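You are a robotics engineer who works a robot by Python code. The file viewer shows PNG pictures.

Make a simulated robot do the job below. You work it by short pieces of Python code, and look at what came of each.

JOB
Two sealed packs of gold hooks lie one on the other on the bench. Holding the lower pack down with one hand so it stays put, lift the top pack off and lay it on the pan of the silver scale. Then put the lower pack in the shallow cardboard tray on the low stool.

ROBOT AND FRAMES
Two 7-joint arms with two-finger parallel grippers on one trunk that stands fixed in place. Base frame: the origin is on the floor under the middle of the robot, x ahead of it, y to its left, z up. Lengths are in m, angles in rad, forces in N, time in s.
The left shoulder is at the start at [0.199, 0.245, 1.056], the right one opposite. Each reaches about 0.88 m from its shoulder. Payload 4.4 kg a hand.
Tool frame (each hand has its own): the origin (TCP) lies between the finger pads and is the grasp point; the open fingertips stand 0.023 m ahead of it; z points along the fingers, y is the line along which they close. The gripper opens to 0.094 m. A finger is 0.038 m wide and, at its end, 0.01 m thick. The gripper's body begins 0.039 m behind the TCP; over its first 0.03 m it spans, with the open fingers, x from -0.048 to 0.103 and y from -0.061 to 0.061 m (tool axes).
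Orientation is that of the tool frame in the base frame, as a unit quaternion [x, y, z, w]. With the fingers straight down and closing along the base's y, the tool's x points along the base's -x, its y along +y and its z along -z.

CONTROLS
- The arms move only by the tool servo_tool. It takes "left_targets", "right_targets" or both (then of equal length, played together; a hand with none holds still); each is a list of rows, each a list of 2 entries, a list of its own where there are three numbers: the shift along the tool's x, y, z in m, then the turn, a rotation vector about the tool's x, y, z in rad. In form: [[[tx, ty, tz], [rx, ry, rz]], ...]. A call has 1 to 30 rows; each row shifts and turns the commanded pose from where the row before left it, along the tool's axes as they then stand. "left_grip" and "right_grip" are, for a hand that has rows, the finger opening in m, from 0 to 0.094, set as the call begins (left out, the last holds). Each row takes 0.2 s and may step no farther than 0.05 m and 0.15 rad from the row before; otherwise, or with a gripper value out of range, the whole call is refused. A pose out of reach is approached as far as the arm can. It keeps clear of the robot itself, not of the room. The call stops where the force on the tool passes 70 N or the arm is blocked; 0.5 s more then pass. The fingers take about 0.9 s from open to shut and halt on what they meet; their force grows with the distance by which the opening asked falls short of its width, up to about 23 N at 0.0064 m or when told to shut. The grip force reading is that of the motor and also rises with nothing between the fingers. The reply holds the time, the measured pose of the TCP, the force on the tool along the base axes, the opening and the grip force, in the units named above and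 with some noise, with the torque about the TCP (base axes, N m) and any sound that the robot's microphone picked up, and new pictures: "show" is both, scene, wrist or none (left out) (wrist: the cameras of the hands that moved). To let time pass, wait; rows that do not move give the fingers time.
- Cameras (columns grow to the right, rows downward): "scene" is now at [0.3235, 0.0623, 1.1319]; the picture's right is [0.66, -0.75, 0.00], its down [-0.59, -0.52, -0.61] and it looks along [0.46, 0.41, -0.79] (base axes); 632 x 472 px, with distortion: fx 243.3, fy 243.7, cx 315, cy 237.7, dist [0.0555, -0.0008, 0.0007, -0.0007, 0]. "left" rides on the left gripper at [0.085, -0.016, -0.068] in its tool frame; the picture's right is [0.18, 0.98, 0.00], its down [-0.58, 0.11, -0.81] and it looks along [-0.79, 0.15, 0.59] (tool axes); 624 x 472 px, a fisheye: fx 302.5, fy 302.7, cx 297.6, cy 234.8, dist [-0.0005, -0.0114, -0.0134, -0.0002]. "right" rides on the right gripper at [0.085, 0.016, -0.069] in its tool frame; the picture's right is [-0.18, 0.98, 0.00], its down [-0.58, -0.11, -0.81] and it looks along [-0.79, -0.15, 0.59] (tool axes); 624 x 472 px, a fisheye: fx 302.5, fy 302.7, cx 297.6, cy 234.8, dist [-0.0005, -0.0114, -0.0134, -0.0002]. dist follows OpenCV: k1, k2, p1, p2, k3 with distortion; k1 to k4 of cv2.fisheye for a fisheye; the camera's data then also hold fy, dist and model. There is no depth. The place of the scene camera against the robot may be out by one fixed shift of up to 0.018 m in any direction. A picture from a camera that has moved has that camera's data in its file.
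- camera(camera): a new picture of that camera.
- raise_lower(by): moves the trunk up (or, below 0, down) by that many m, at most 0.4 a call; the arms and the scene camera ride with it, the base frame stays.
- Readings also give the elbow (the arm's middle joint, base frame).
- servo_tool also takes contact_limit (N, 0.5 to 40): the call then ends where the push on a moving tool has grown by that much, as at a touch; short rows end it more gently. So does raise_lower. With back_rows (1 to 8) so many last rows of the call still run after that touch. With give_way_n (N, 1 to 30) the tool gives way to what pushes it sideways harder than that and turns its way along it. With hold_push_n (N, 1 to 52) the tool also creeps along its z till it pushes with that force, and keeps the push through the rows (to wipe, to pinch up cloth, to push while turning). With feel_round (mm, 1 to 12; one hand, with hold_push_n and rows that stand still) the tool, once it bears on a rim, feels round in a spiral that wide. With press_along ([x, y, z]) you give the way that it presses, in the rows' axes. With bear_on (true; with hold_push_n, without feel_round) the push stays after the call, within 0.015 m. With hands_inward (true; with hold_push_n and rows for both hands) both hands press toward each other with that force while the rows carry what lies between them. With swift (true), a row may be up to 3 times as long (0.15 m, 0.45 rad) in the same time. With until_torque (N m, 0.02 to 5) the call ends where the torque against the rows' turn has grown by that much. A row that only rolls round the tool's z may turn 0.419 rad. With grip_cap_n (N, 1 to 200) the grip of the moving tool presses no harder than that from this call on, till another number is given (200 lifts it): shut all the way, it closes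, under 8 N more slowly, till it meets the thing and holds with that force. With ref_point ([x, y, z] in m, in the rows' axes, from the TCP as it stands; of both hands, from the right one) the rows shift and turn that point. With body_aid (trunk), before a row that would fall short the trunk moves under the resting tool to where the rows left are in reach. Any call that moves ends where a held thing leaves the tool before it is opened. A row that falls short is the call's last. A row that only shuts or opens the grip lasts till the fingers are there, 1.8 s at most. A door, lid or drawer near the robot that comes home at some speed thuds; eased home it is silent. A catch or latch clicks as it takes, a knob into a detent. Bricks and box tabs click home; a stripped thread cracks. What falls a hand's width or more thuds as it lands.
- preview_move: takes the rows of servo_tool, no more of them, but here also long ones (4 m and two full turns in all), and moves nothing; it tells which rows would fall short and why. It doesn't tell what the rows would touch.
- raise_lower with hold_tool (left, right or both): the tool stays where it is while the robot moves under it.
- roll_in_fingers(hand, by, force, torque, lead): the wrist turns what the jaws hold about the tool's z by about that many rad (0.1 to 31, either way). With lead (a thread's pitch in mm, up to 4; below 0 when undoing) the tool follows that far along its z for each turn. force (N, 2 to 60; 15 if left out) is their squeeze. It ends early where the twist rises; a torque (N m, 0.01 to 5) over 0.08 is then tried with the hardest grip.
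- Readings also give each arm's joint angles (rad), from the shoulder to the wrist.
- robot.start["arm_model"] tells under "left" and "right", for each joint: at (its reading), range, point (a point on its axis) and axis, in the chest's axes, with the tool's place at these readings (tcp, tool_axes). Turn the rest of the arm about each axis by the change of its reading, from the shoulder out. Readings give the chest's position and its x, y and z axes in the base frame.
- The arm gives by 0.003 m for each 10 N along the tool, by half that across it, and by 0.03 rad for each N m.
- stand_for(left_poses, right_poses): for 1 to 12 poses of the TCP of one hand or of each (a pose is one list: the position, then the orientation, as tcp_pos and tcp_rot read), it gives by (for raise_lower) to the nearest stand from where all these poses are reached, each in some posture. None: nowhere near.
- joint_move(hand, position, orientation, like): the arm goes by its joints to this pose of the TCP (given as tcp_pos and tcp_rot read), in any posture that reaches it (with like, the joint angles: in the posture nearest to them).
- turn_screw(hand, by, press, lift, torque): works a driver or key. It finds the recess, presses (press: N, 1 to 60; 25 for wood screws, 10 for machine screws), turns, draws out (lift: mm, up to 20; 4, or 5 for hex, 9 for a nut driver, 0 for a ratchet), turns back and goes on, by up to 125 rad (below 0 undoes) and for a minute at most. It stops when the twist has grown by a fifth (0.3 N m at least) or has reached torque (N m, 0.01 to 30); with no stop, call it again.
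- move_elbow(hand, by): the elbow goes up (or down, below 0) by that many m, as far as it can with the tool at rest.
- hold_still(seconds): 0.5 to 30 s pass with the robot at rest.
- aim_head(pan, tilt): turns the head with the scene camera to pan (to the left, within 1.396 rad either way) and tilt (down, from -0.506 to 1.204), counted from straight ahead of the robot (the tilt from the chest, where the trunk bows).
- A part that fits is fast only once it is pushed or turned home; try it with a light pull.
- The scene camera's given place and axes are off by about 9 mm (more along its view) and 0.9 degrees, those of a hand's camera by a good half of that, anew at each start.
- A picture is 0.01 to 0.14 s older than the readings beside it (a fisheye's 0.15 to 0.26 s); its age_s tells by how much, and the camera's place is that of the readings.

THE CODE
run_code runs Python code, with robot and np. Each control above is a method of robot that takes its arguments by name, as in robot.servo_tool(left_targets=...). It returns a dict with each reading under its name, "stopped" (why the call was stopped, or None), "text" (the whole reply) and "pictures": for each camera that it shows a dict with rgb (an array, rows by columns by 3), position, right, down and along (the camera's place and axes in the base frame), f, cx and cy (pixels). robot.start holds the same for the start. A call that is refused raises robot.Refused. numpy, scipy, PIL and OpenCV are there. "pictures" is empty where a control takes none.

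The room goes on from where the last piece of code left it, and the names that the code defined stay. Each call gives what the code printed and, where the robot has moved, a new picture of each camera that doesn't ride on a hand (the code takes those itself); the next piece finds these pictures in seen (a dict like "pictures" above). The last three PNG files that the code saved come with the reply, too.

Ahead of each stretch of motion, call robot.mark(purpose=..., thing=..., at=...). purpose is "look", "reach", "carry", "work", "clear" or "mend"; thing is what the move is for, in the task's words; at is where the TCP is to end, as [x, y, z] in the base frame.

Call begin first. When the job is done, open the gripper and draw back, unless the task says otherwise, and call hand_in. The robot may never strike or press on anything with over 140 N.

Request:
begin()

```text
The code runs in /workdir/runs/start0.
time: 0.0
left_tcp_pos: [0.4147, 0.4607, 1.002]
left_tcp_rot: [0.0, 1.0, 0.0, 0.0]
left_wrist_force: [-0.6, -0.2, 0.0]
left_wrist_torque: [0.0, 0.0, 0.01]
left_grip_width: 0.094
left_finger_force: 0.0
left_joint angles: [-0.176, 1.307, 1.283, 2.391, 1.817, -1.991, 0.607]
left_elbow: [0.1418, 0.6121, 1.0164]
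right_tcp_pos: [0.458, 0.0218, 0.9918]
right_tcp_rot: [0.0, 1.0, 0.0, 0.001]
right_wrist_force: [-0.7, -0.8, 0.2]
right_wrist_torque: [0.02, -0.02, 0.0]
right_grip_width: 0.0942
right_finger_force: 0.0
right_joint angles: [2.065, 0.634, -0.962, 2.306, 1.737, -1.864, 2.136]
right_elbow: [0.6106, -0.2718, 1.0471]
trunk travel left (down, up): [-0.075, 0.313]
chest position: [0.1852, -0.0002, 1.0661]
chest axes: [[0.8014, 0.0, -0.5981], [0.0, 1.0, 0.0], [0.5981, 0.0, 0.8014]]
head pan, tilt: [0.726, 0.911]
at 0 s; pictures: scene
```

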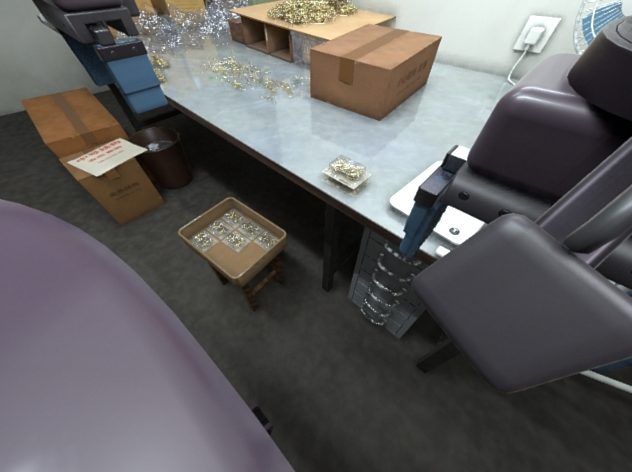

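```python
from PIL import Image
import cv2, json
print(robot.start.keys())
print(robot.start['text'])
print(robot.start['arm_model'])
P={}
for c in ['scene','left','right']:
    r=robot.camera(camera=c)
    p=r['pictures'][c]; P[c]=p
    print(c,{k:v for k,v in p.items() if k!='rgb'})
    im=Image.fromarray(p['rgb'])
    im.resize((im.width*2,im.height*2),Image.LANCZOS).save(f'{c}0.png')
```

```text
dict_keys(['stopped', 'text', 'time', 'left_tcp_pos', 'left_tcp_rot', 'left_wrist_force', 'left_wrist_torque', 'left_grip_width', 'left_finger_force', 'left_joint angles', 'left_elbow', 'right_tcp_pos', 'right_tcp_rot', 'right_wrist_force', 'right_wrist_torque', 'right_grip_width', 'right_finger_force', 'right_joint angles', 'right_elbow', 'trunk travel left (down, up)', 'chest position', 'chest axes', 'head pan, tilt', 'pictures', 'arm_model'])
time: 0.0
left_tcp_pos: [0.4147, 0.4607, 1.002]
left_tcp_rot: [0.0, 1.0, 0.0, 0.0]
left_wrist_force: [-0.6, -0.2, 0.0]
left_wrist_torque: [0.0, 0.0, 0.01]
left_grip_width: 0.094
left_finger_force: 0.0
left_joint angles: [-0.176, 1.307, 1.283, 2.391, 1.817, -1.991, 0.607]
left_elbow: [0.1418, 0.6121, 1.0164]
right_tcp_pos: [0.458, 0.0218, 0.9918]
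right_tcp_rot: [0.0, 1.0, 0.0, 0.001]
right_wrist_force: [-0.7, -0.8, 0.2]
right_wrist_torque: [0.02, -0.02, 0.0]
right_grip_width: 0.0942
right_finger_force: 0.0
right_joint angles: [2.065, 0.634, -0.962, 2.306, 1.737, -1.864, 2.136]
right_elbow: [0.6106, -0.2718, 1.0471]
trunk travel left (down, up): [-0.075, 0.313]
chest position: [0.1852, -0.0002, 1.0661]
chest axes: [[0.8014, 0.0, -0.5981], [0.0, 1.0, 0.0], [0.5981, 0.0, 0.8014]]
head pan, tilt: [0.726, 0.911]
{'left': {'at': [-0.17628, 1.30743, 1.28247, 2.39075, 1.81759, -1.99125, 0.6079], 'range': [[-1.15192, 2.96706], [-0.40143, 2.56563], [-2.56563, 2.56563], [0.03491, 2.51327], [-2.86234, 2.86234], [-2.00713, 2.00713], [-3.00197, 3.00197]], 'point': [[0.02, 0.1708, 0.0], [0.0162, 0.2447, 0.0003], [0.0057, 0.3529, -0.028], [-0.0055, 0.6138, -0.0667], [0.0417, 0.5831, 0.0336], [0.1254, 0.4606, 0.2159], [0.1583, 0.4606, 0.1718]], 'axis': [[0.0, -0.9553, -0.2955], [0.9845, 0.0518, -0.1675], [0.0936, -0.9631, 0.2524], [0.9017, -0.0254, -0.4316], [-0.3565, 0.5213, -0.7754], [-0.4577, -0.8209, -0.3415], [-0.5981, 0.0, 0.8014]], 'slides': [False, False, False, False, False, False, False], 'tcp': [0.2223, 0.4606, 0.086], 'tool_axes': [[-0.8014, -0.0001, -0.5981], [0.0, 1.0, -0.0001], [0.5981, 0.0, -0.8014]]}, 'right': {'at': [2.0649, 0.63321, -0.96133, 2.30558, 1.73713, -1.86471, 2.13593], 'range': [[-1.15192, 2.96706], [-0.40143, 2.56563], [-2.56563, 2.56563], [0.03491, 2.51327], [-2.86234, 2.86234], [-2.00713, 2.00713], [-3.00197, 3.00197]], 'point': [[0.02, -0.1708, 0.0], [0.0392, -0.2353, 0.0308], [0.1327, -0.2555, 0.0897], [0.3496, -0.2733, 0.2391], [0.3038, -0.1684, 0.2512], [0.1665, 0.0215, 0.2337], [0.1994, 0.0215, 0.1896]], 'axis': [[0.0, -0.9553, 0.2955], [0.4743, -0.2602, -0.8411], [0.832, -0.18, 0.5248], [-0.5537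, -0.3297, 0.7646], [-0.5841, 0.8083, -0.0744], [0.677, 0.5357, 0.5048], [0.5978, -0.0001, -0.8016]], 'slides': [False, False, False, False, False, False, False], 'tcp': [0.2634, 0.0215, 0.1038], 'tool_axes': [[-0.8016, -0.0001, -0.5978], [0.0, 1.0, -0.0002], [0.5978, -0.0001, -0.8016]]}}
scene {'position': array([0.3235, 0.0623, 1.1319]), 'right': array([ 0.6633, -0.7483,  0.    ]), 'down': array([-0.5911, -0.5239, -0.6133]), 'along': array([ 0.459 ,  0.4068, -0.7898]), 'f': 243.3, 'cx': 315.0, 'cy': 237.7, 'fy': 243.7, 'dist': array([ 0.0555, -0.0008,  0.0007, -0.0007,  0.    ]), 'model': 'radial', 'age_s': 0.027}
left {'position': array([0.3285, 0.4441, 1.0695]), 'right': array([-1.834e-01,  9.830e-01, -5.000e-04]), 'down': array([0.582 , 0.109 , 0.8058]), 'along': array([ 0.7922,  0.1476, -0.5922]), 'f': 302.5, 'cx': 297.6, 'cy': 234.8, 'fy': 302.7, 'dist': array([-0.0005, -0.0114, -0.0134, -0.0002]), 'model': 'fisheye', 'age_s': 0.186}
right {'position': array([0.375 , 0.0361, 1.0616]), 'right': array([ 0.1847,  0.9828, -0.0014]), 'down': array([ 0.5816, -0.1082,  0.8062]), 'along': array([ 0.7923, -0.1497, -0.5915]), 'f': 302.5, 'cx': 297.6, 'cy': 234.8, 'fy': 302.7, 'dist': array([-0.0005, -0.0114, -0.0134, -0.0002]), 'model': 'fisheye', 'age_s': 0.205}
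at 0 s; pictures: scene0.png, left0.png, right0.png
```

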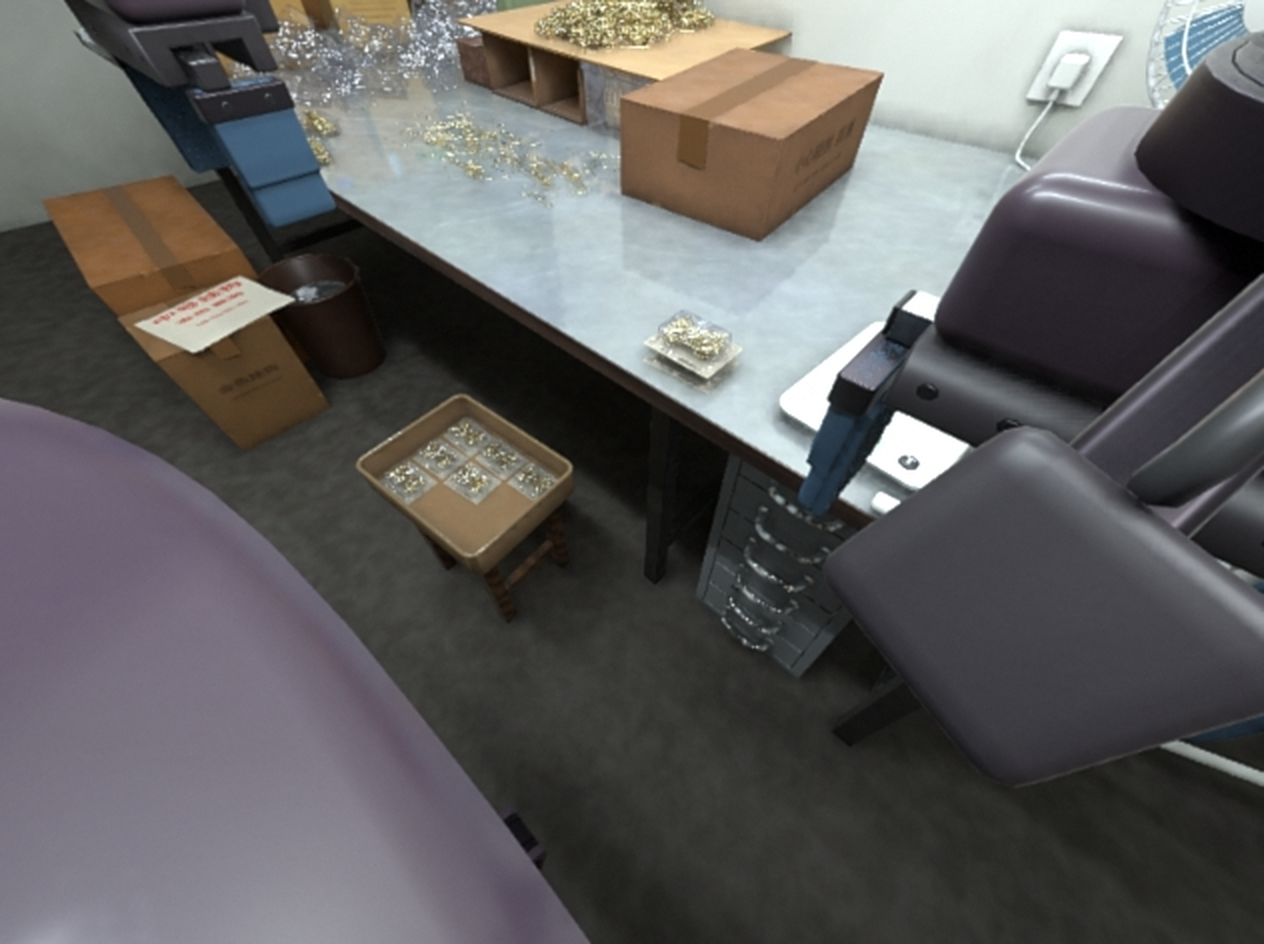

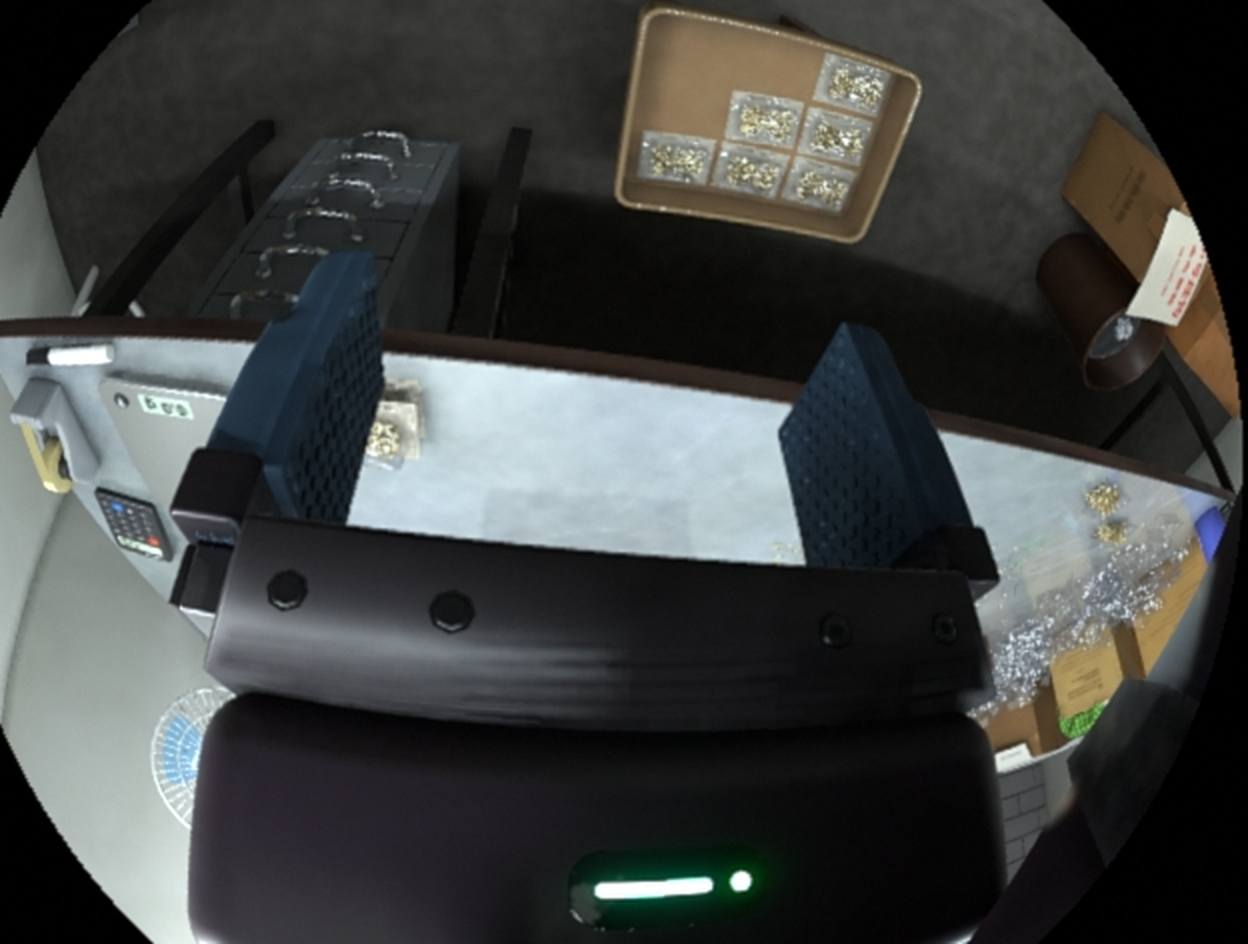

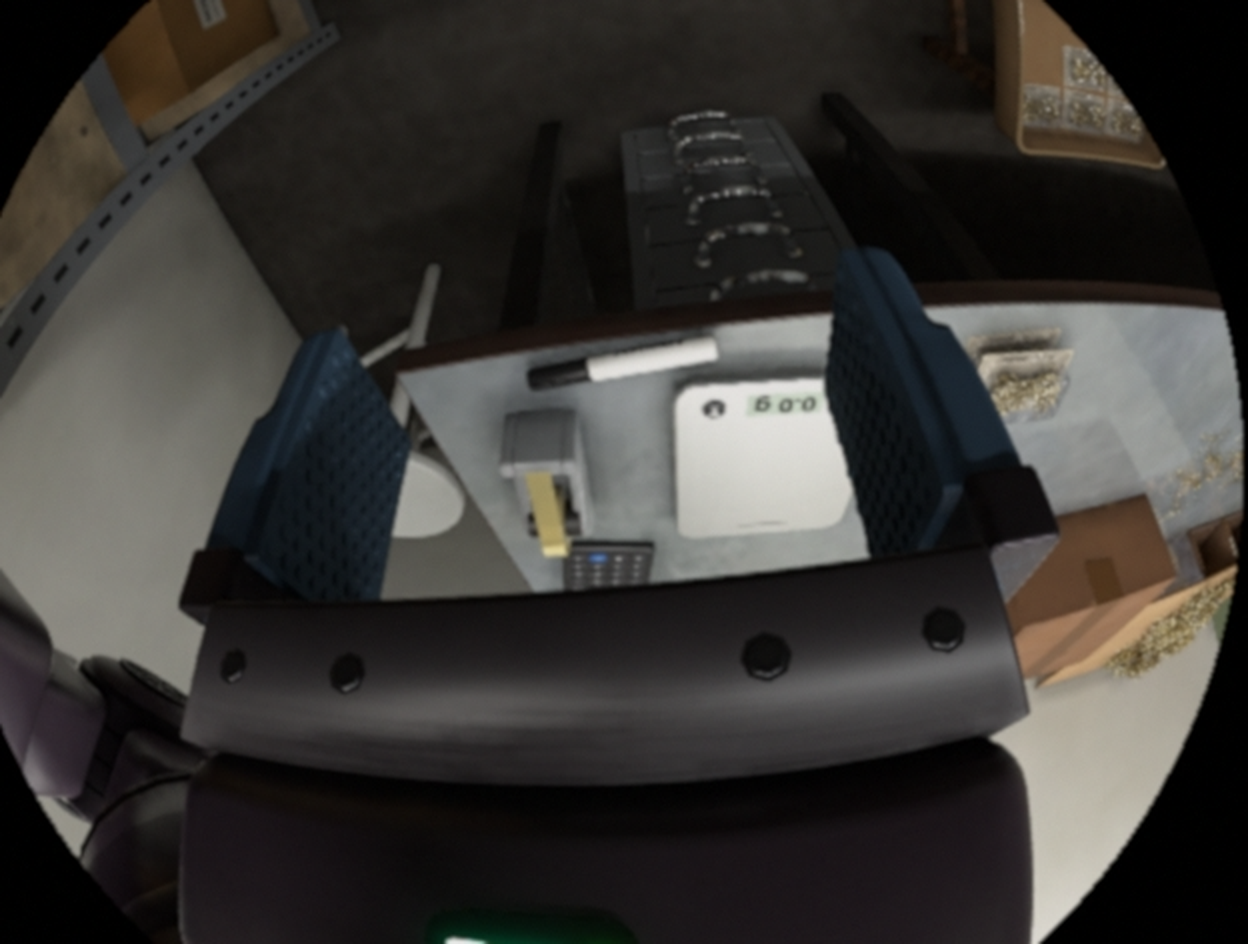

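```python
from scipy.spatial.transform import Rotation as Rot
def ray(p,u,v):
    K=np.array([[p['f'],0,p['cx']],[0,p['fy'],p['cy']],[0,0,1.]])
    pt=np.array([[[u,v]]],float)
    if p['model']=='fisheye':
        x=(u-p['cx'])/p['f']; y=(v-p['cy'])/p['fy']; td=np.hypot(x,y); k=p['dist']; t=td
        for _ in range(30):
            f=t*(1+k[0]*t**2+k[1]*t**4+k[2]*t**6+k[3]*t**8)-td
            df=1+3*k[0]*t**2+5*k[1]*t**4+7*k[2]*t**6+9*k[3]*t**8
            t-=f/df
        d=np.array([np.sin(t)*x/max(td,1e-9),np.sin(t)*y/max(td,1e-9),np.cos(t)])
    else:
        q=cv2.undistortPointsIter(pt,K,np.array(p['dist']),None,None,(3,100,1e-9))[0,0]
        d=np.array([q[0],q[1],1.])
    w=d[0]*p['right']+d[1]*p['down']+d[2]*p['along']
    return w/np.linalg.norm(w)
def proj(p,X):
    X=np.array(X,float)-p['position']
    c=np.array([X@p['right'],X@p['down'],X@p['along']])
    if p['model']=='fisheye':
        r=np.hypot(c[0],c[1]); t=np.arctan2(r,c[2]); k=p['dist']
        td=t*(1+k[0]*t**2+k[1]*t**4+k[2]*t**6+k[3]*t**8)
        return np.array([p['cx']+p['f']*td*c[0]/r,p['cy']+p['fy']*td*c[1]/r])
    K=np.array([[p['f'],0,p['cx']],[0,p['fy'],p['cy']],[0,0,1.]])
    return cv2.projectPoints(c[None],np.zeros(3),np.zeros(3),K,np.array(p['dist']))[0][0,0]
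def onz(p,u,v,z):
    d=ray(p,u,v); return p['position']+d*(z-p['position'][2])/d[2]
def tri(obs):
    A=np.zeros((3,3));b=np.zeros(3)
    for p,u,v in obs:
        d=ray(p,u,v);M=np.eye(3)-np.outer(d,d);A+=M;b+=M@p['position']
    X=np.linalg.solve(A,b)
    return X,[np.round(proj(p,X)-[u,v],1) for p,u,v in obs]
from PIL import ImageDraw
def crop(p,box,s,name,grid=10,pts=None,gain=1.0):
    a=np.clip(p['rgb'].astype(float)*gain,0,255).astype(np.uint8)
    im=Image.fromarray(a).crop(box); im=im.resize((im.width*s,im.height*s),Image.BICUBIC)
    d=ImageDraw.Draw(im)
    if grid:
        for u in range((box[0]//grid+1)*grid,box[2],grid):
            x=(u-box[0]+.5)*s; d.line([x,0,x,8],fill='red'); d.text((x+2,8),str(u),fill='red')
        for v in range((box[1]//grid+1)*grid,box[3],grid):
            y=(v-box[1]+.5)*s; d.line([0,y,8,y],fill='red'); d.text((10,y-5),str(v),fill='red')
    if pts is not None:
        for X in pts:
            u,v=proj(p,X); x=(u-box[0]+.5)*s;y=(v-box[1]+.5)*s
            d.ellipse([x-3,y-3,x+3,y+3],outline='cyan')
    im.save(name)
crop(P['scene'],(310,140,390,210),12,'a.png')
crop(P['right'],(470,145,550,225),12,'b.png')
crop(P['left'],(165,170,235,245),12,'c.png')
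```

```text
at 0 s; pictures: a.png, b.png, c.png
```

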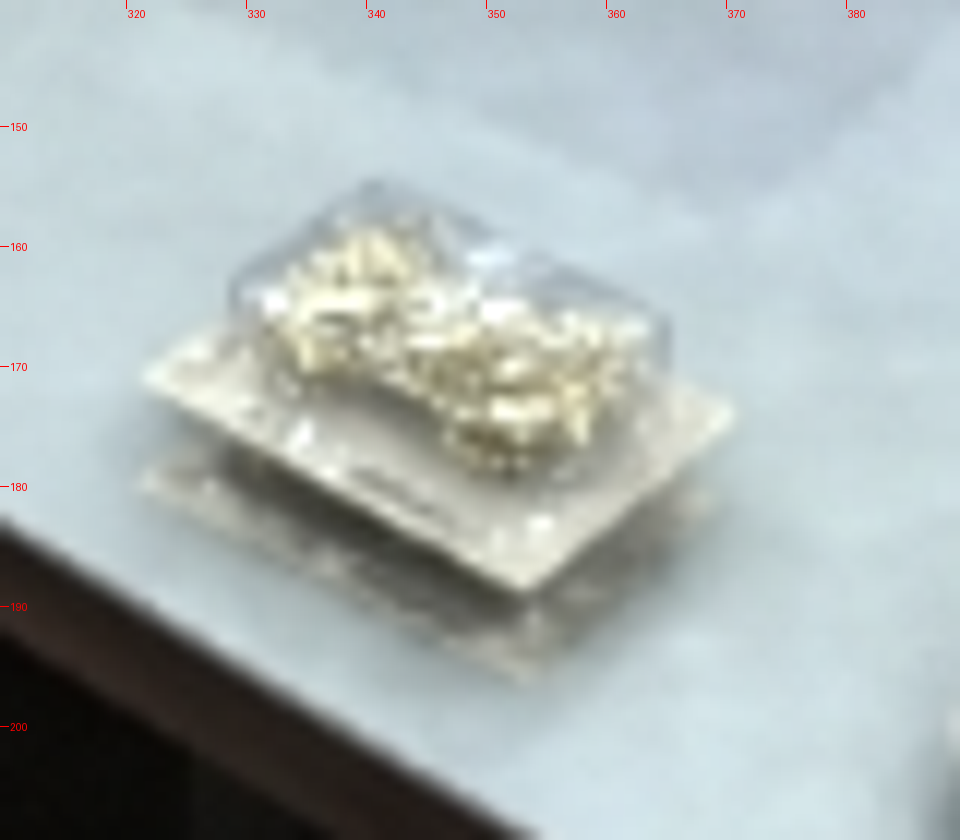

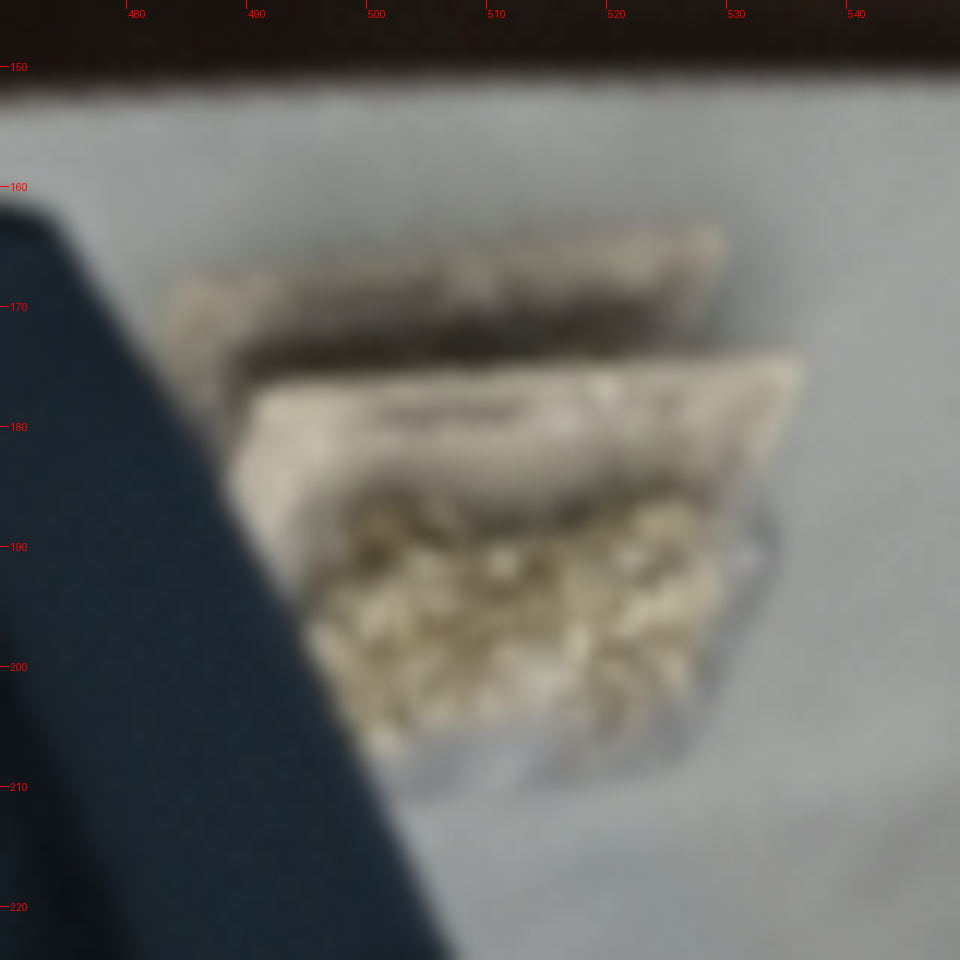

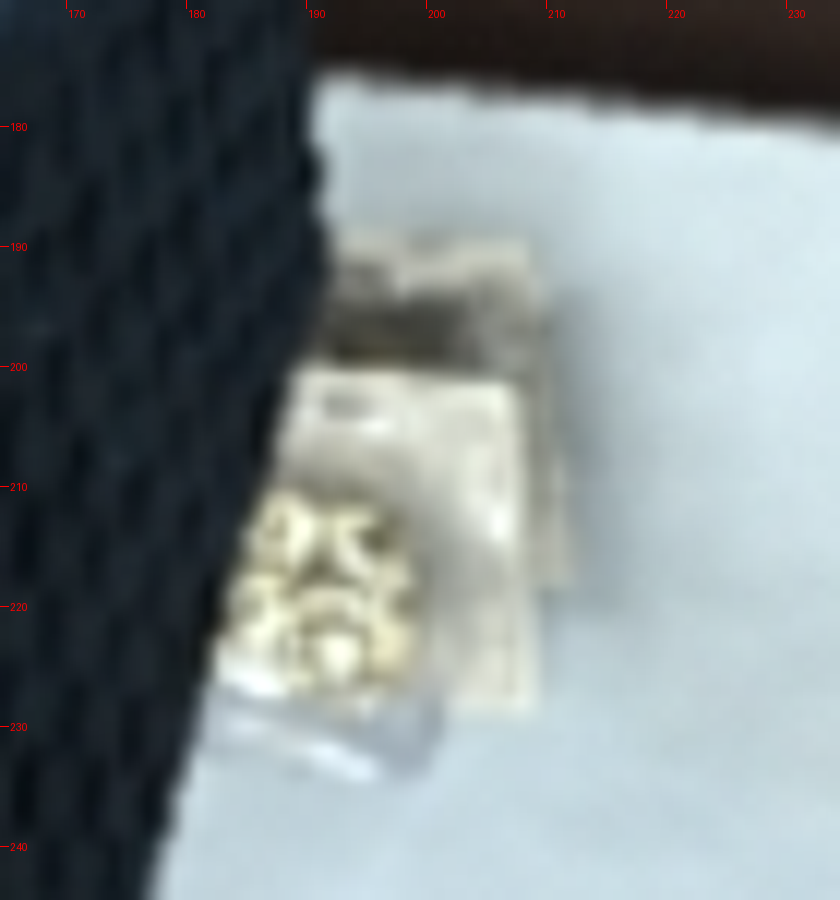

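```python
S,L,R=P['scene'],P['left'],P['right']
print('top NL',tri([(S,321.3,170.7),(R,536.3,174.3),(L,207.3,201.3)]))
print('top NL LR',tri([(R,536.3,174.3),(L,207.3,201.3)]))
print('top NR',tri([(S,353.3,188.8),(R,490.7,177)]))
print('low NL',tri([(S,321,179.3),(R,530,163.5),(L,208.7,189.3)]))
print('low NL LR',tri([(R,530,163.5),(L,208.7,189.3)]))
print('low NR',tri([(S,353.5,196.7),(R,483.5,167.5)]))
crop(S,(170,185,300,315),8,'a.png')
crop(L,(300,0,470,130),6,'b.png')
crop(R,(240,150,450,300),5,'c.png')
```

```text
top NL (array([0.6841461 , 0.36859516, 0.76674369]), [array([-2.1,  3.7]), array([-0.2,  2.2]), array([-0.2,  4.1])])
top NL LR (array([0.67985691, 0.3685993 , 0.76401211]), [array([-0.1, -0.9]), array([-0. ,  0.9])])
top NR (array([0.69397476, 0.27926062, 0.76092859]), [array([-1.4,  2.3]), array([0.2, 3.8])])
low NL (array([0.68094939, 0.36655821, 0.74443115]), [array([-2.1,  3.7]), array([-0.2,  2.2]), array([-0.3,  4.1])])
low NL LR (array([0.67655626, 0.36659511, 0.74167479]), [array([-0.1, -0.9]), array([-0. ,  0.9])])
low NR (array([0.69052345, 0.27324357, 0.74278451]), [array([-1.3,  2.4]), array([0.4, 3.9])])
at 0 s; pictures: a.png, b.png, c.png
```

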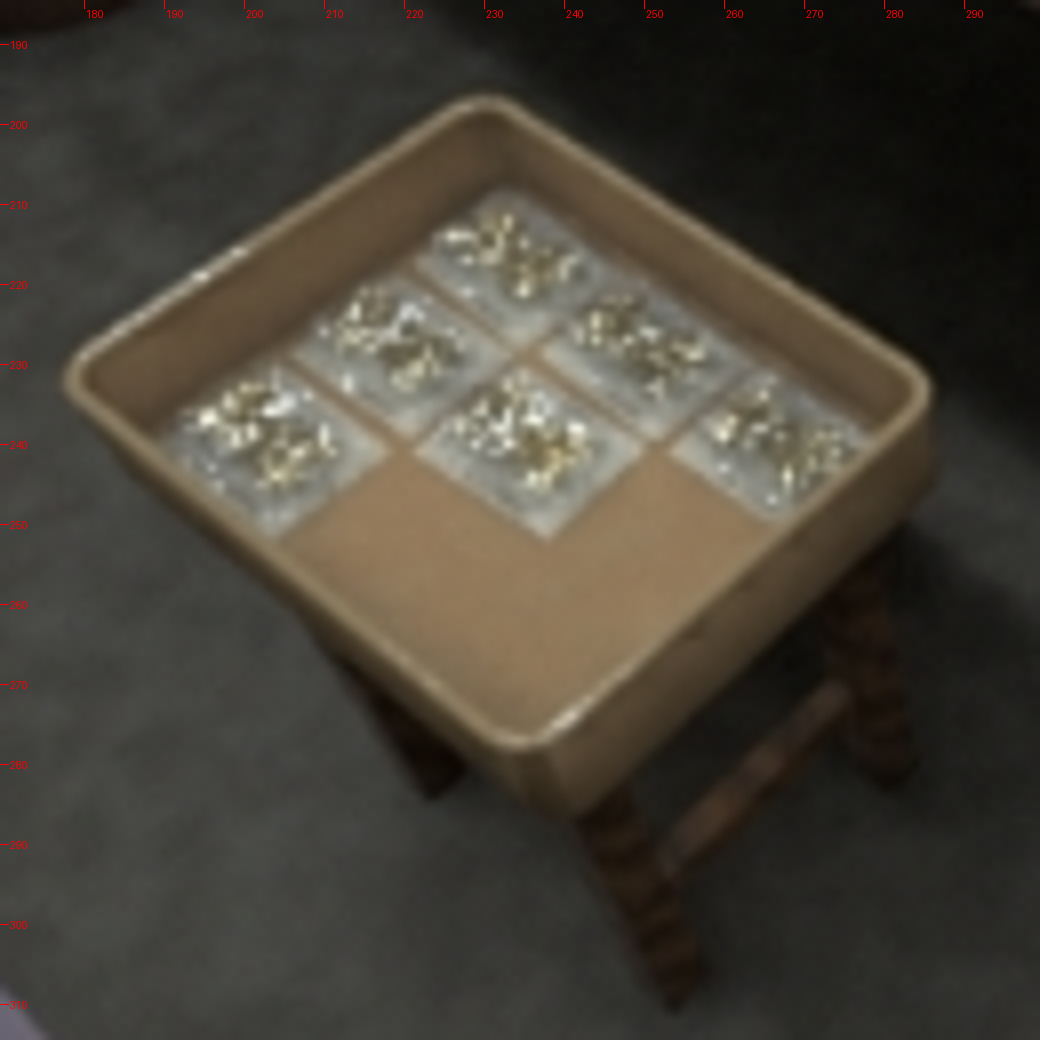

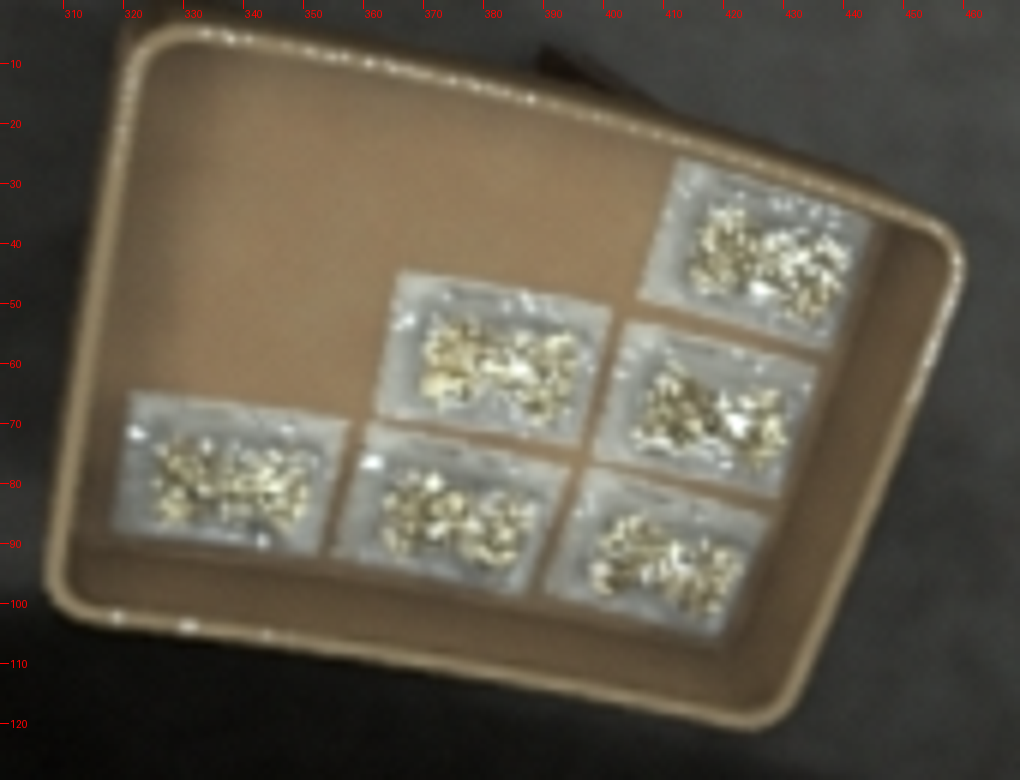

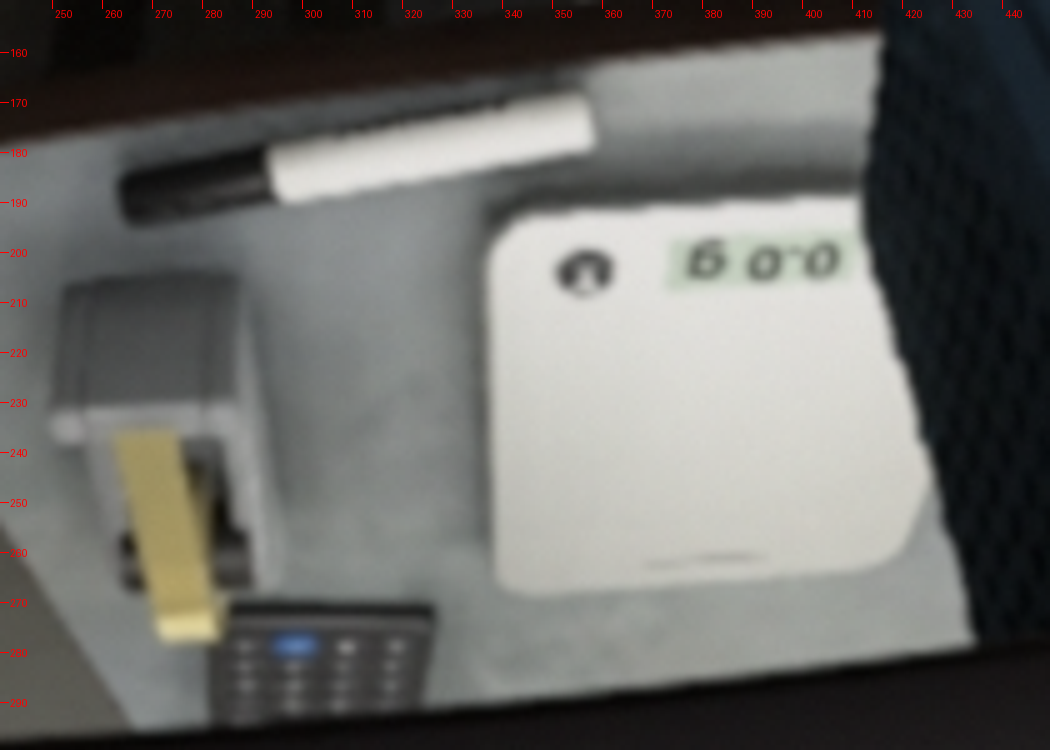

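```python
crop(S,(380,140,490,280),7,'a.png')
crop(L,(0,150,130,290),7,'b.png')
crop(R,(480,0,600,100),8,'c.png',gain=1.5)
```

```text
at 0 s; pictures: a.png, b.png, c.png
```

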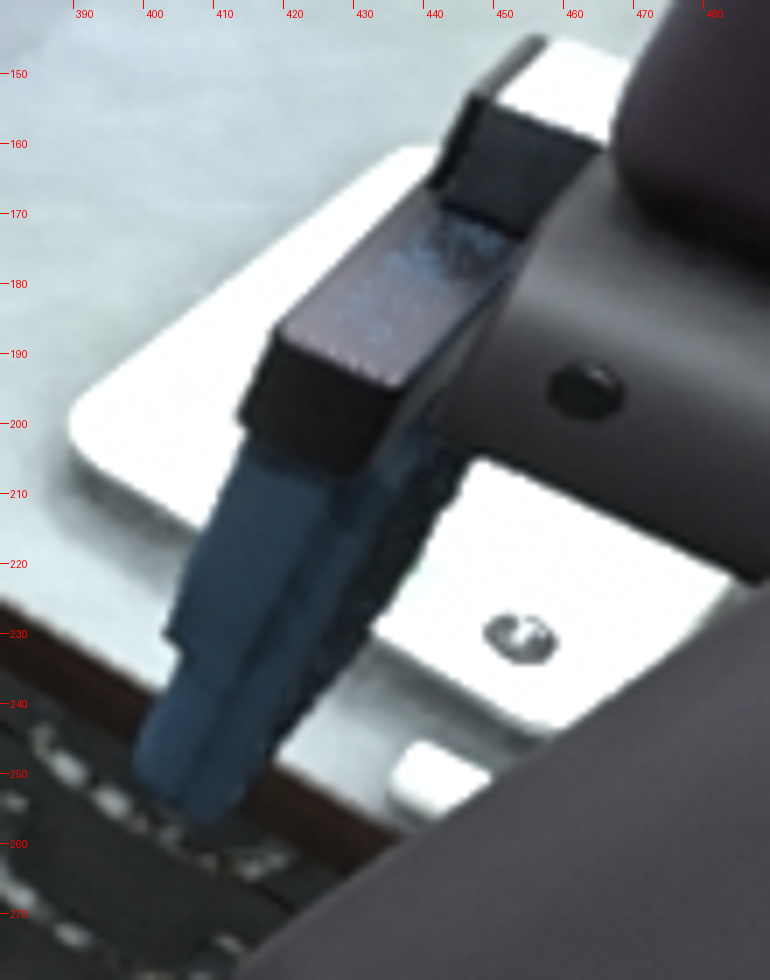

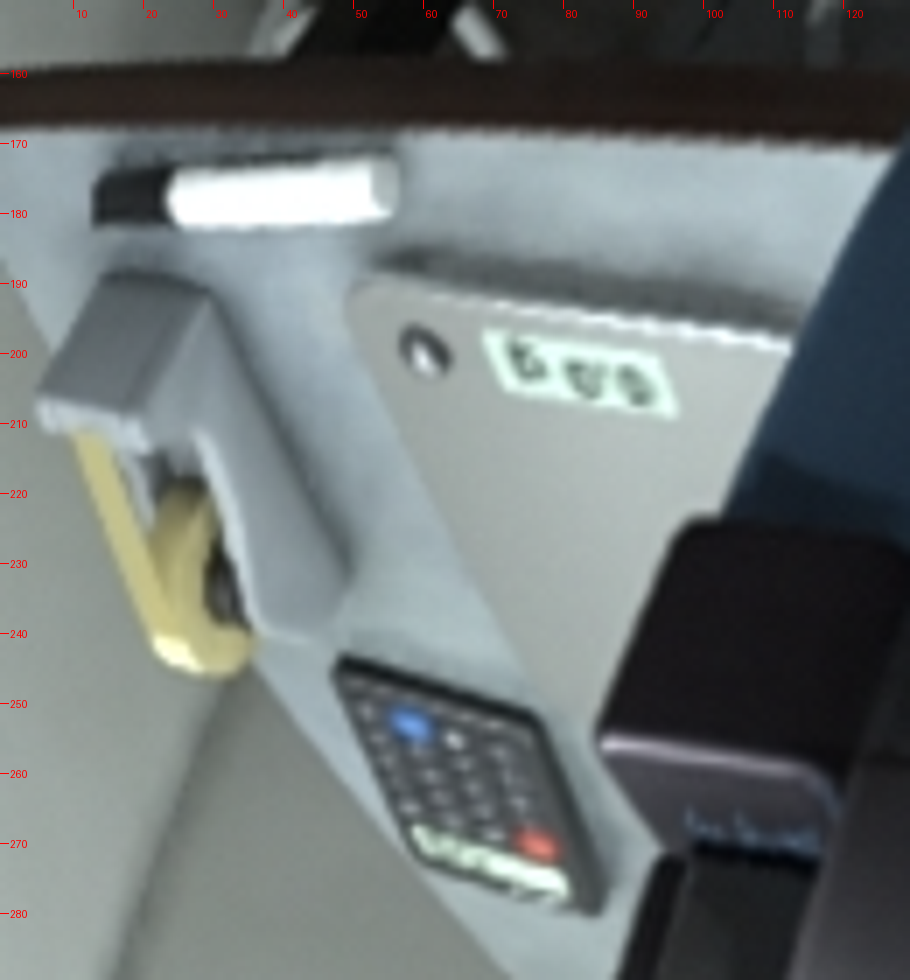

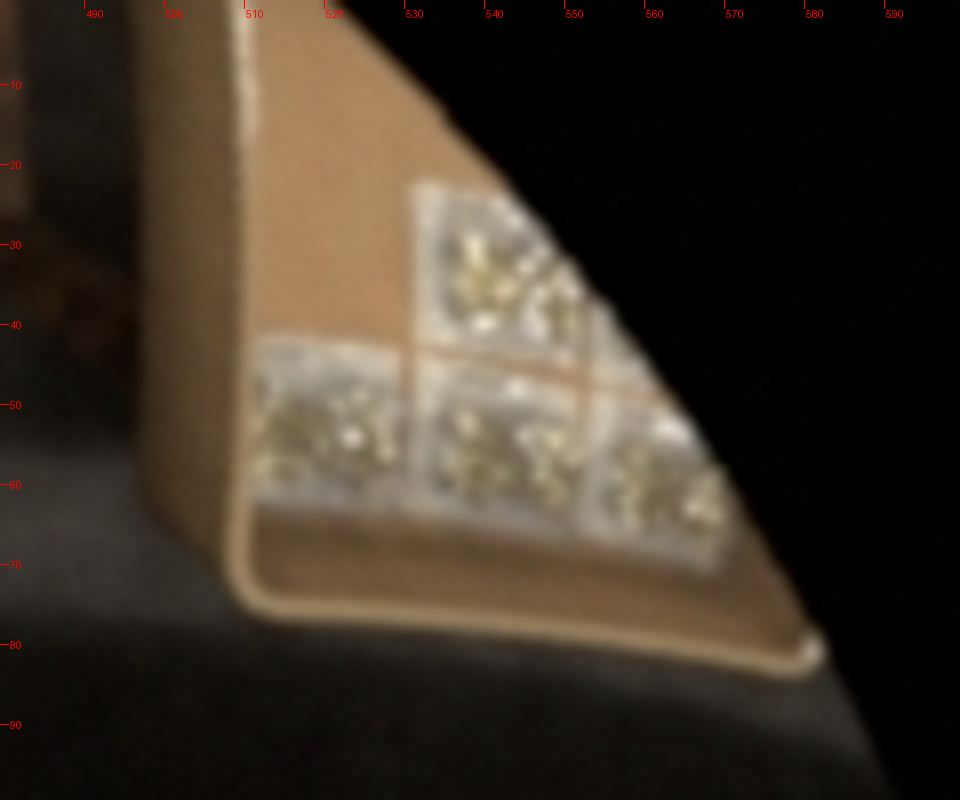

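```python
from scipy.optimize import least_squares
# pictures: name -> (camera, picture)
PIC={'S0':('scene',S),'L0':('left',L),'R0':('right',R)}
OBS={
'tNL':[('S0',321.3,170.7),('R0',536.3,174.3),('L0',207.3,201.3)],
'tNR':[('S0',353.3,188.8),('R0',490.7,177)],
'lNL':[('S0',321,179.3),('R0',530,163.5),('L0',208.7,189.3)],
'lNR':[('S0',353.5,196.7),('R0',483.5,167.5)],
'c_NR':[('S0',238,252),('L0',366,44.3),('R0',531,22)],
'c_NL':[('S0',220.7,241),('L0',401.3,50.5)],
'cross1':[('S0',251.7,240.3),('L0',359.3,69.3),('R0',530.5,43)],
'cross2':[('S0',235.3,228.7),('L0',396,75.5),('R0',552.7,47.3)],
'btn':[('S0',453.8,230.7),('R0',356.5,204),('L0',60.3,199.7)],
'blue':[('R0',298.3,278.5),('L0',58,253)],
'pen':[('R0',294,184.5),('L0',23.5,178)],
'g':[('R0',380.5,202),('L0',74.7,201)],
'rimFR':[('S0',284.5,232.5),('L0',310,100),('R0',511,73.5)],
'rimFL':[('S0',230.3,197.3),('L0',429,118),('R0',580.5,82)],
'rimNL':[('S0',178.5,232),('L0',458,40.5)],
'rimNR':[('S0',234,277),('L0',324,7.5)],
}
def corr(p,c):
    q=dict(p); B=np.stack([p['right'],p['down'],p['along']],1)
    q['position']=p['position']+B@c[:3]
    B2=B@Rot.from_rotvec(c[3:]).as_matrix()
    q['right'],q['down'],q['along']=B2.T
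    return q
cams=['scene','left','right']
SIG={'scene':[.009,.009,.011,.011,.011,.011],'left':[.003,.003,.004,.006,.006,.006],'right':[.003,.003,.004,.006,.006,.006]}
def bundle(OBS,extra=None,sp=0.5):
    names=list(OBS)
    X0=[tri([(PIC[n][1],u,v) for n,u,v in OBS[k]])[0] for k in names]
    def unpack(x):
        return {c:x[6*i:6*i+6] for i,c in enumerate(cams)},dict(zip(names,x[18:].reshape(-1,3)))
    def res(x):
        C,X=unpack(x); Q={n:corr(p,C[c]) for n,(c,p) in PIC.items()}
        r=[C[c]/SIG[c] for c in cams]
        for k in names:
            for n,u,v in OBS[k]: r.append((proj(Q[n],X[k])-[u,v])/sp)
        if extra: r.append(extra(C,X,Q))
        return np.concatenate(r)
    s=least_squares(res,np.concatenate([np.zeros(18),np.ravel(X0)]),x_scale=0.01,loss='soft_l1',f_scale=2)
    C,X=unpack(s.x); Q={n:corr(p,C[c]) for n,(c,p) in PIC.items()}
    for c in cams: print(c,np.round(C[c],4))
    for k in names: print(k,np.round(X[k],4),[tuple(np.round(proj(Q[n],X[k])-[u,v],1).tolist()) for n,u,v in OBS[k]])
    return C,X,Q
C,X,Q=bundle(OBS)
zt=X['lNL'][2]
print('top FR',onz(Q['S0'],371,173.7,X['tNL'][2]),'top FL',onz(Q['L0'],209,229,X['tNL'][2]))
print('low FR',onz(Q['S0'],369.5,181,zt),'low FL',onz(Q['L0'],212.5,218.3,zt))
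print('edge',onz(Q['S0'],310,182.7,zt),onz(Q['S0'],354,209,zt),onz(Q['L0'],191,175.5,zt),onz(Q['L0'],234,180.5,zt),onz(Q['R0'],470,153,zt),onz(Q['R0'],549,151,zt),onz(Q['R0'],240,178.5,zt))
zs=X['btn'][2]
print('scale',[np.round(onz(Q['R0'],u,v,zs),3) for u,v in [(337,193),(339,269),(420,262),(410,189),(374,208),(410,206)]],[np.round(onz(Q['S0'],u,v,zs),3) for u,v in [(387,201),(438,159),(459,245)]])
```

```text
scene [ 0.005   0.0151  0.0028  0.0005 -0.008  -0.0141]
left [-0.      0.0031 -0.0057  0.0019 -0.0009  0.0025]
right [ 0.0012 -0.0021  0.0043 -0.0036 -0.0075 -0.0038]
tNL [0.6849 0.3654 0.7595] [(-0.1, 0.1), (0.0, 0.2), (0.0, -0.1)]
tNR [0.6882 0.2724 0.7567] [(-0.0, 0.0), (-0.0, 0.0)]
lNL [0.6818 0.3634 0.7368] [(-0.2, 0.3), (-0.1, 0.0), (-0.0, 0.2)]
lNR [0.6874 0.2681 0.736 ] [(-0.1, 0.1), (0.0, 0.1)]
c_NR [0.5225 0.6556 0.3092] [(-0.3, -0.0), (-0.1, 0.1), (-0.2, -0.0)]
c_NL [0.5091 0.7496 0.3123] [(0.2, -0.2), (0.0, -0.2)]
cross1 [0.5964 0.659  0.3105] [(0.2, 0.2), (0.0, -0.1), (0.2, 0.1)]
cross2 [0.5875 0.7628 0.3096] [(-0.4, 0.1), (-0.1, 0.3), (-0.1, -0.1)]
btn [0.7186 0.0582 0.7586] [(0.3, -0.1), (0.1, -0.2), (0.0, -0.1)]
blue [ 0.9417 -0.0726  0.7548] [(0.0, 0.1), (0.0, -0.2)]
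pen [ 0.6644 -0.026   0.7576] [(-0.0, -0.1), (0.0, 0.1)]
g [0.7212 0.0947 0.7572] [(-0.0, -0.2), (-0.0, 0.3)]
rimFR [0.6817 0.5416 0.3831] [(0.2, 0.1), (0.0, -0.3), (0.1, 0.3)]
rimFL [0.6647 0.8842 0.3626] [(-0.7, 0.1), (-0.2, 0.6), (-0.4, -0.3)]
rimNL [0.4122 0.8593 0.3669] [(0.1, -0.1), (0.1, -0.1)]
rimNR [0.4348 0.521  0.3912] [(0.5, -0.5), (0.1, -0.6)]
top FR [0.75560938 0.27207927 0.75949647] top FL [0.75799516 0.3647346  0.75949647]
low FR [0.75748027 0.27259925 0.73677412] low FL [0.75547947 0.36729322 0.73677412]
edge [0.65547172 0.3747946  0.73677412] [0.65644959 0.24327069 0.73677412] [0.65411545 0.33569668 0.73677412] [0.65565087 0.40463473 0.73677412] [0.65553476 0.2355628  0.73677412] [0.6539035  0.39840683 0.73677412] [ 0.6569395  -0.10560855  0.73677412]
scale [array([0.691, 0.031, 0.759]), array([0.909, 0.017, 0.759]), array([0.916, 0.185, 0.759]), array([0.698, 0.138, 0.759]), array([0.732, 0.085, 0.759]), array([0.736, 0.142, 0.759])] [array([0.703, 0.195, 0.759]), array([0.913, 0.184, 0.759]), array([0.692, 0.038, 0.759])]
at 0 s; pictures: none, as the robot has not moved
```

```python
def frame(z,x):
    z=np.array(z,float);z/=np.linalg.norm(z);x=np.array(x,float);x-=z*(x@z);x/=np.linalg.norm(x)
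    return Rot.from_matrix(np.stack([x,np.cross(z,x),z],1))
def pose(p,r): return list(map(float,p))+list(map(float,r.as_quat()))
def holdpose(c,e,sx,w=0.094,yaw=0):
    Rz=Rot.from_euler('z',yaw)
    z=Rz.apply([np.cos(e),0,-np.sin(e)]); up=Rz.apply([np.sin(e),0,np.cos(e)])
    r=frame(z,Rz.apply([0,sx,0]))
    return np.array(c)-0.023*z-w/2*up,r
e=np.radians(25); c=[0.69,0.318,0.737]
dn=[0,0,-1]
def sf(**k):
    try: print(robot.stand_for(**k)['text'])
    except robot.Refused as ex: print('ref',ex)
print('R top vertical');sf(right_poses=[pose([0.72,0.318,0.785],frame(dn,[0,-1,0]))])
print('L hold');sf(left_poses=[pose(*holdpose(c,e,1))])
print('R hold cam left');sf(right_poses=[pose(*holdpose(c,e,1))])
print('R hold cam right');sf(right_poses=[pose(*holdpose(c,e,-1))])
print('L top, scale');sf(left_poses=[pose([0.72,0.318,0.785],frame(dn,[0,1,0])),pose([0.82,0.105,0.785],frame(dn,[0,1,0]))])
print('L tray');sf(left_poses=[pose([0.555,0.60,0.335],frame(dn,[0,1,0]))])
print('L tray2');sf(left_poses=[pose([0.51,0.61,0.335],frame(dn,[0,1,0]))])
print('L tray tilt');sf(left_poses=[pose([0.555,0.60,0.335],frame([0,0.3,-1],[0,1,0]))])
print('all');sf(left_poses=[pose([0.72,0.318,0.785],frame(dn,[0,1,0])),pose([0.82,0.105,0.785],frame(dn,[0,1,0])),pose([0.555,0.60,0.335],frame(dn,[0,1,0]))],right_poses=[pose(*holdpose(c,e,1))])
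```

```text
R top vertical
by: None
L hold
by: 0.0
R hold cam left
by: None
R hold cam right
by: None
L top, scale
by: 0.0
L tray
by: None
L tray2
by: None
L tray tilt
by: None
all
by: None
at 0 s; pictures: scene
```

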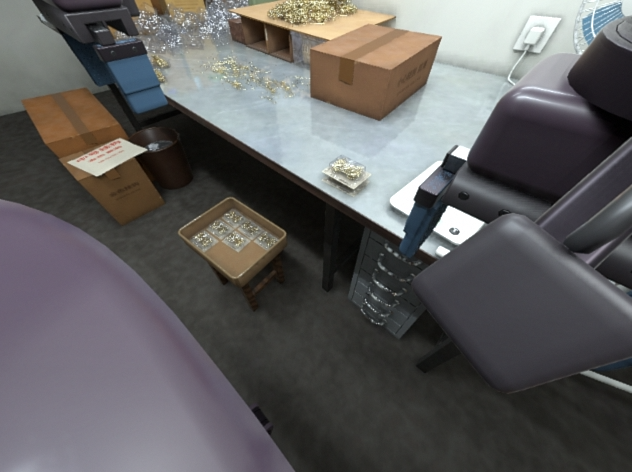

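```python
AM=robot.start['arm_model']
chest_p=np.array(robot.start['chest position']); chest_R=np.array(robot.start['chest axes']).T
def fk(h,q,cp=None,cR=None):
    cp=chest_p if cp is None else cp; cR=chest_R if cR is None else cR
    m=AM[h]; Rm=np.eye(3); t=np.zeros(3); pts=[]
    for i in range(7):
        a=np.array(m['axis'][i]);a/=np.linalg.norm(a);p=np.array(m['point'][i])
        pts.append(cp+cR@(Rm@p+t))
        Ri=Rot.from_rotvec(a*(q[i]-m['at'][i])).as_matrix()
        t=Rm@(p-Ri@p)+t; Rm=Rm@Ri
    return cp+cR@(Rm@np.array(m['tcp'])+t), cR@Rm@np.array(m['tool_axes']).T, np.array(pts)
for h in ['left','right']:
    p,r,pts=fk(h,AM[h]['at']); print(h,np.round(p,4),np.round(r,3),np.round(pts,3),sep='\n')
def ik(h,p,r,q0,cp=None,cR=None,wq=0.003):
    rg=np.array(AM[h]['range']); q0=np.clip(q0,rg[:,0]+.021,rg[:,1]-.021)
    def f(q):
        P_,R_,_=fk(h,q,cp,cR)
        return np.concatenate([P_-p,0.2*Rot.from_matrix(R_@r.as_matrix().T).as_rotvec(),wq*(q-q0)])
    s=least_squares(f,q0,bounds=(rg[:,0]+.02,rg[:,1]-.02))
    return s.x,np.linalg.norm(s.fun[:3]),np.linalg.norm(s.fun[3:6])/.2
def sfb(**k):
    try: return robot.stand_for(**k).get('by')
    except robot.Refused as ex: return 'ref'
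for (x,y) in [(0.555,0.60),(0.49,0.60),(0.48,0.69)]:
    for tilt in [0,15,25,35]:
        d=np.array([x-0.2,y-0.245]);d/=np.linalg.norm(d);t=np.radians(tilt)
        z=[d[0]*np.sin(t),d[1]*np.sin(t),-np.cos(t)]
        print((x,y),tilt,[(zz,sfb(left_poses=[pose([x,y,zz],frame(z,[0,1,0]))])) for zz in [0.335,0.36,0.39,0.42]])
```

```text
left
[0.4148 0.4604 1.0021]
[[-1. -0.  0.]
 [-0.  1.  0.]
 [ 0. -0. -1.]]
[[0.201 0.171 1.054]
 [0.198 0.244 1.057]
 [0.173 0.353 1.04 ]
 [0.141 0.614 1.016]
 [0.239 0.583 1.068]
 [0.415 0.46  1.164]
 [0.415 0.46  1.109]]
right
[0.4584 0.0213 0.9917]
[[-1. -0. -0.]
 [-0.  1. -0.]
 [ 0. -0. -1.]]
[[ 0.201 -0.171  1.054]
 [ 0.235 -0.236  1.067]
 [ 0.345 -0.256  1.059]
 [ 0.608 -0.273  1.049]
 [ 0.579 -0.169  1.086]
 [ 0.458  0.021  1.154]
 [ 0.458  0.021  1.099]]
(0.555, 0.6) 0 [(0.335, None), (0.36, None), (0.39, None), (0.42, None)]
(0.555, 0.6) 15 [(0.335, None), (0.36, None), (0.39, None), (0.42, 0.0)]
(0.555, 0.6) 25 [(0.335, None), (0.36, None), (0.39, 0.0), (0.42, 0.0)]
(0.555, 0.6) 35 [(0.335, None), (0.36, None), (0.39, 0.0), (0.42, 0.0)]
(0.49, 0.6) 0 [(0.335, None), (0.36, None), (0.39, 0.0), (0.42, 0.0)]
(0.49, 0.6) 15 [(0.335, None), (0.36, 0.0), (0.39, 0.0), (0.42, 0.0)]
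(0.49, 0.6) 25 [(0.335, None), (0.36, 0.0), (0.39, 0.0), (0.42, 0.0)]
(0.49, 0.6) 35 [(0.335, None), (0.36, 0.0), (0.39, 0.0), (0.42, 0.0)]
(0.48, 0.69) 0 [(0.335, None), (0.36, None), (0.39, None), (0.42, None)]
(0.48, 0.69) 15 [(0.335, None), (0.36, None), (0.39, None), (0.42, 0.0)]
(0.48, 0.69) 25 [(0.335, None), (0.36, None), (0.39, None), (0.42, 0.0)]
(0.48, 0.69) 35 [(0.335, None), (0.36, None), (0.39, None), (0.42, 0.0)]
at 0 s; pictures: scene
```

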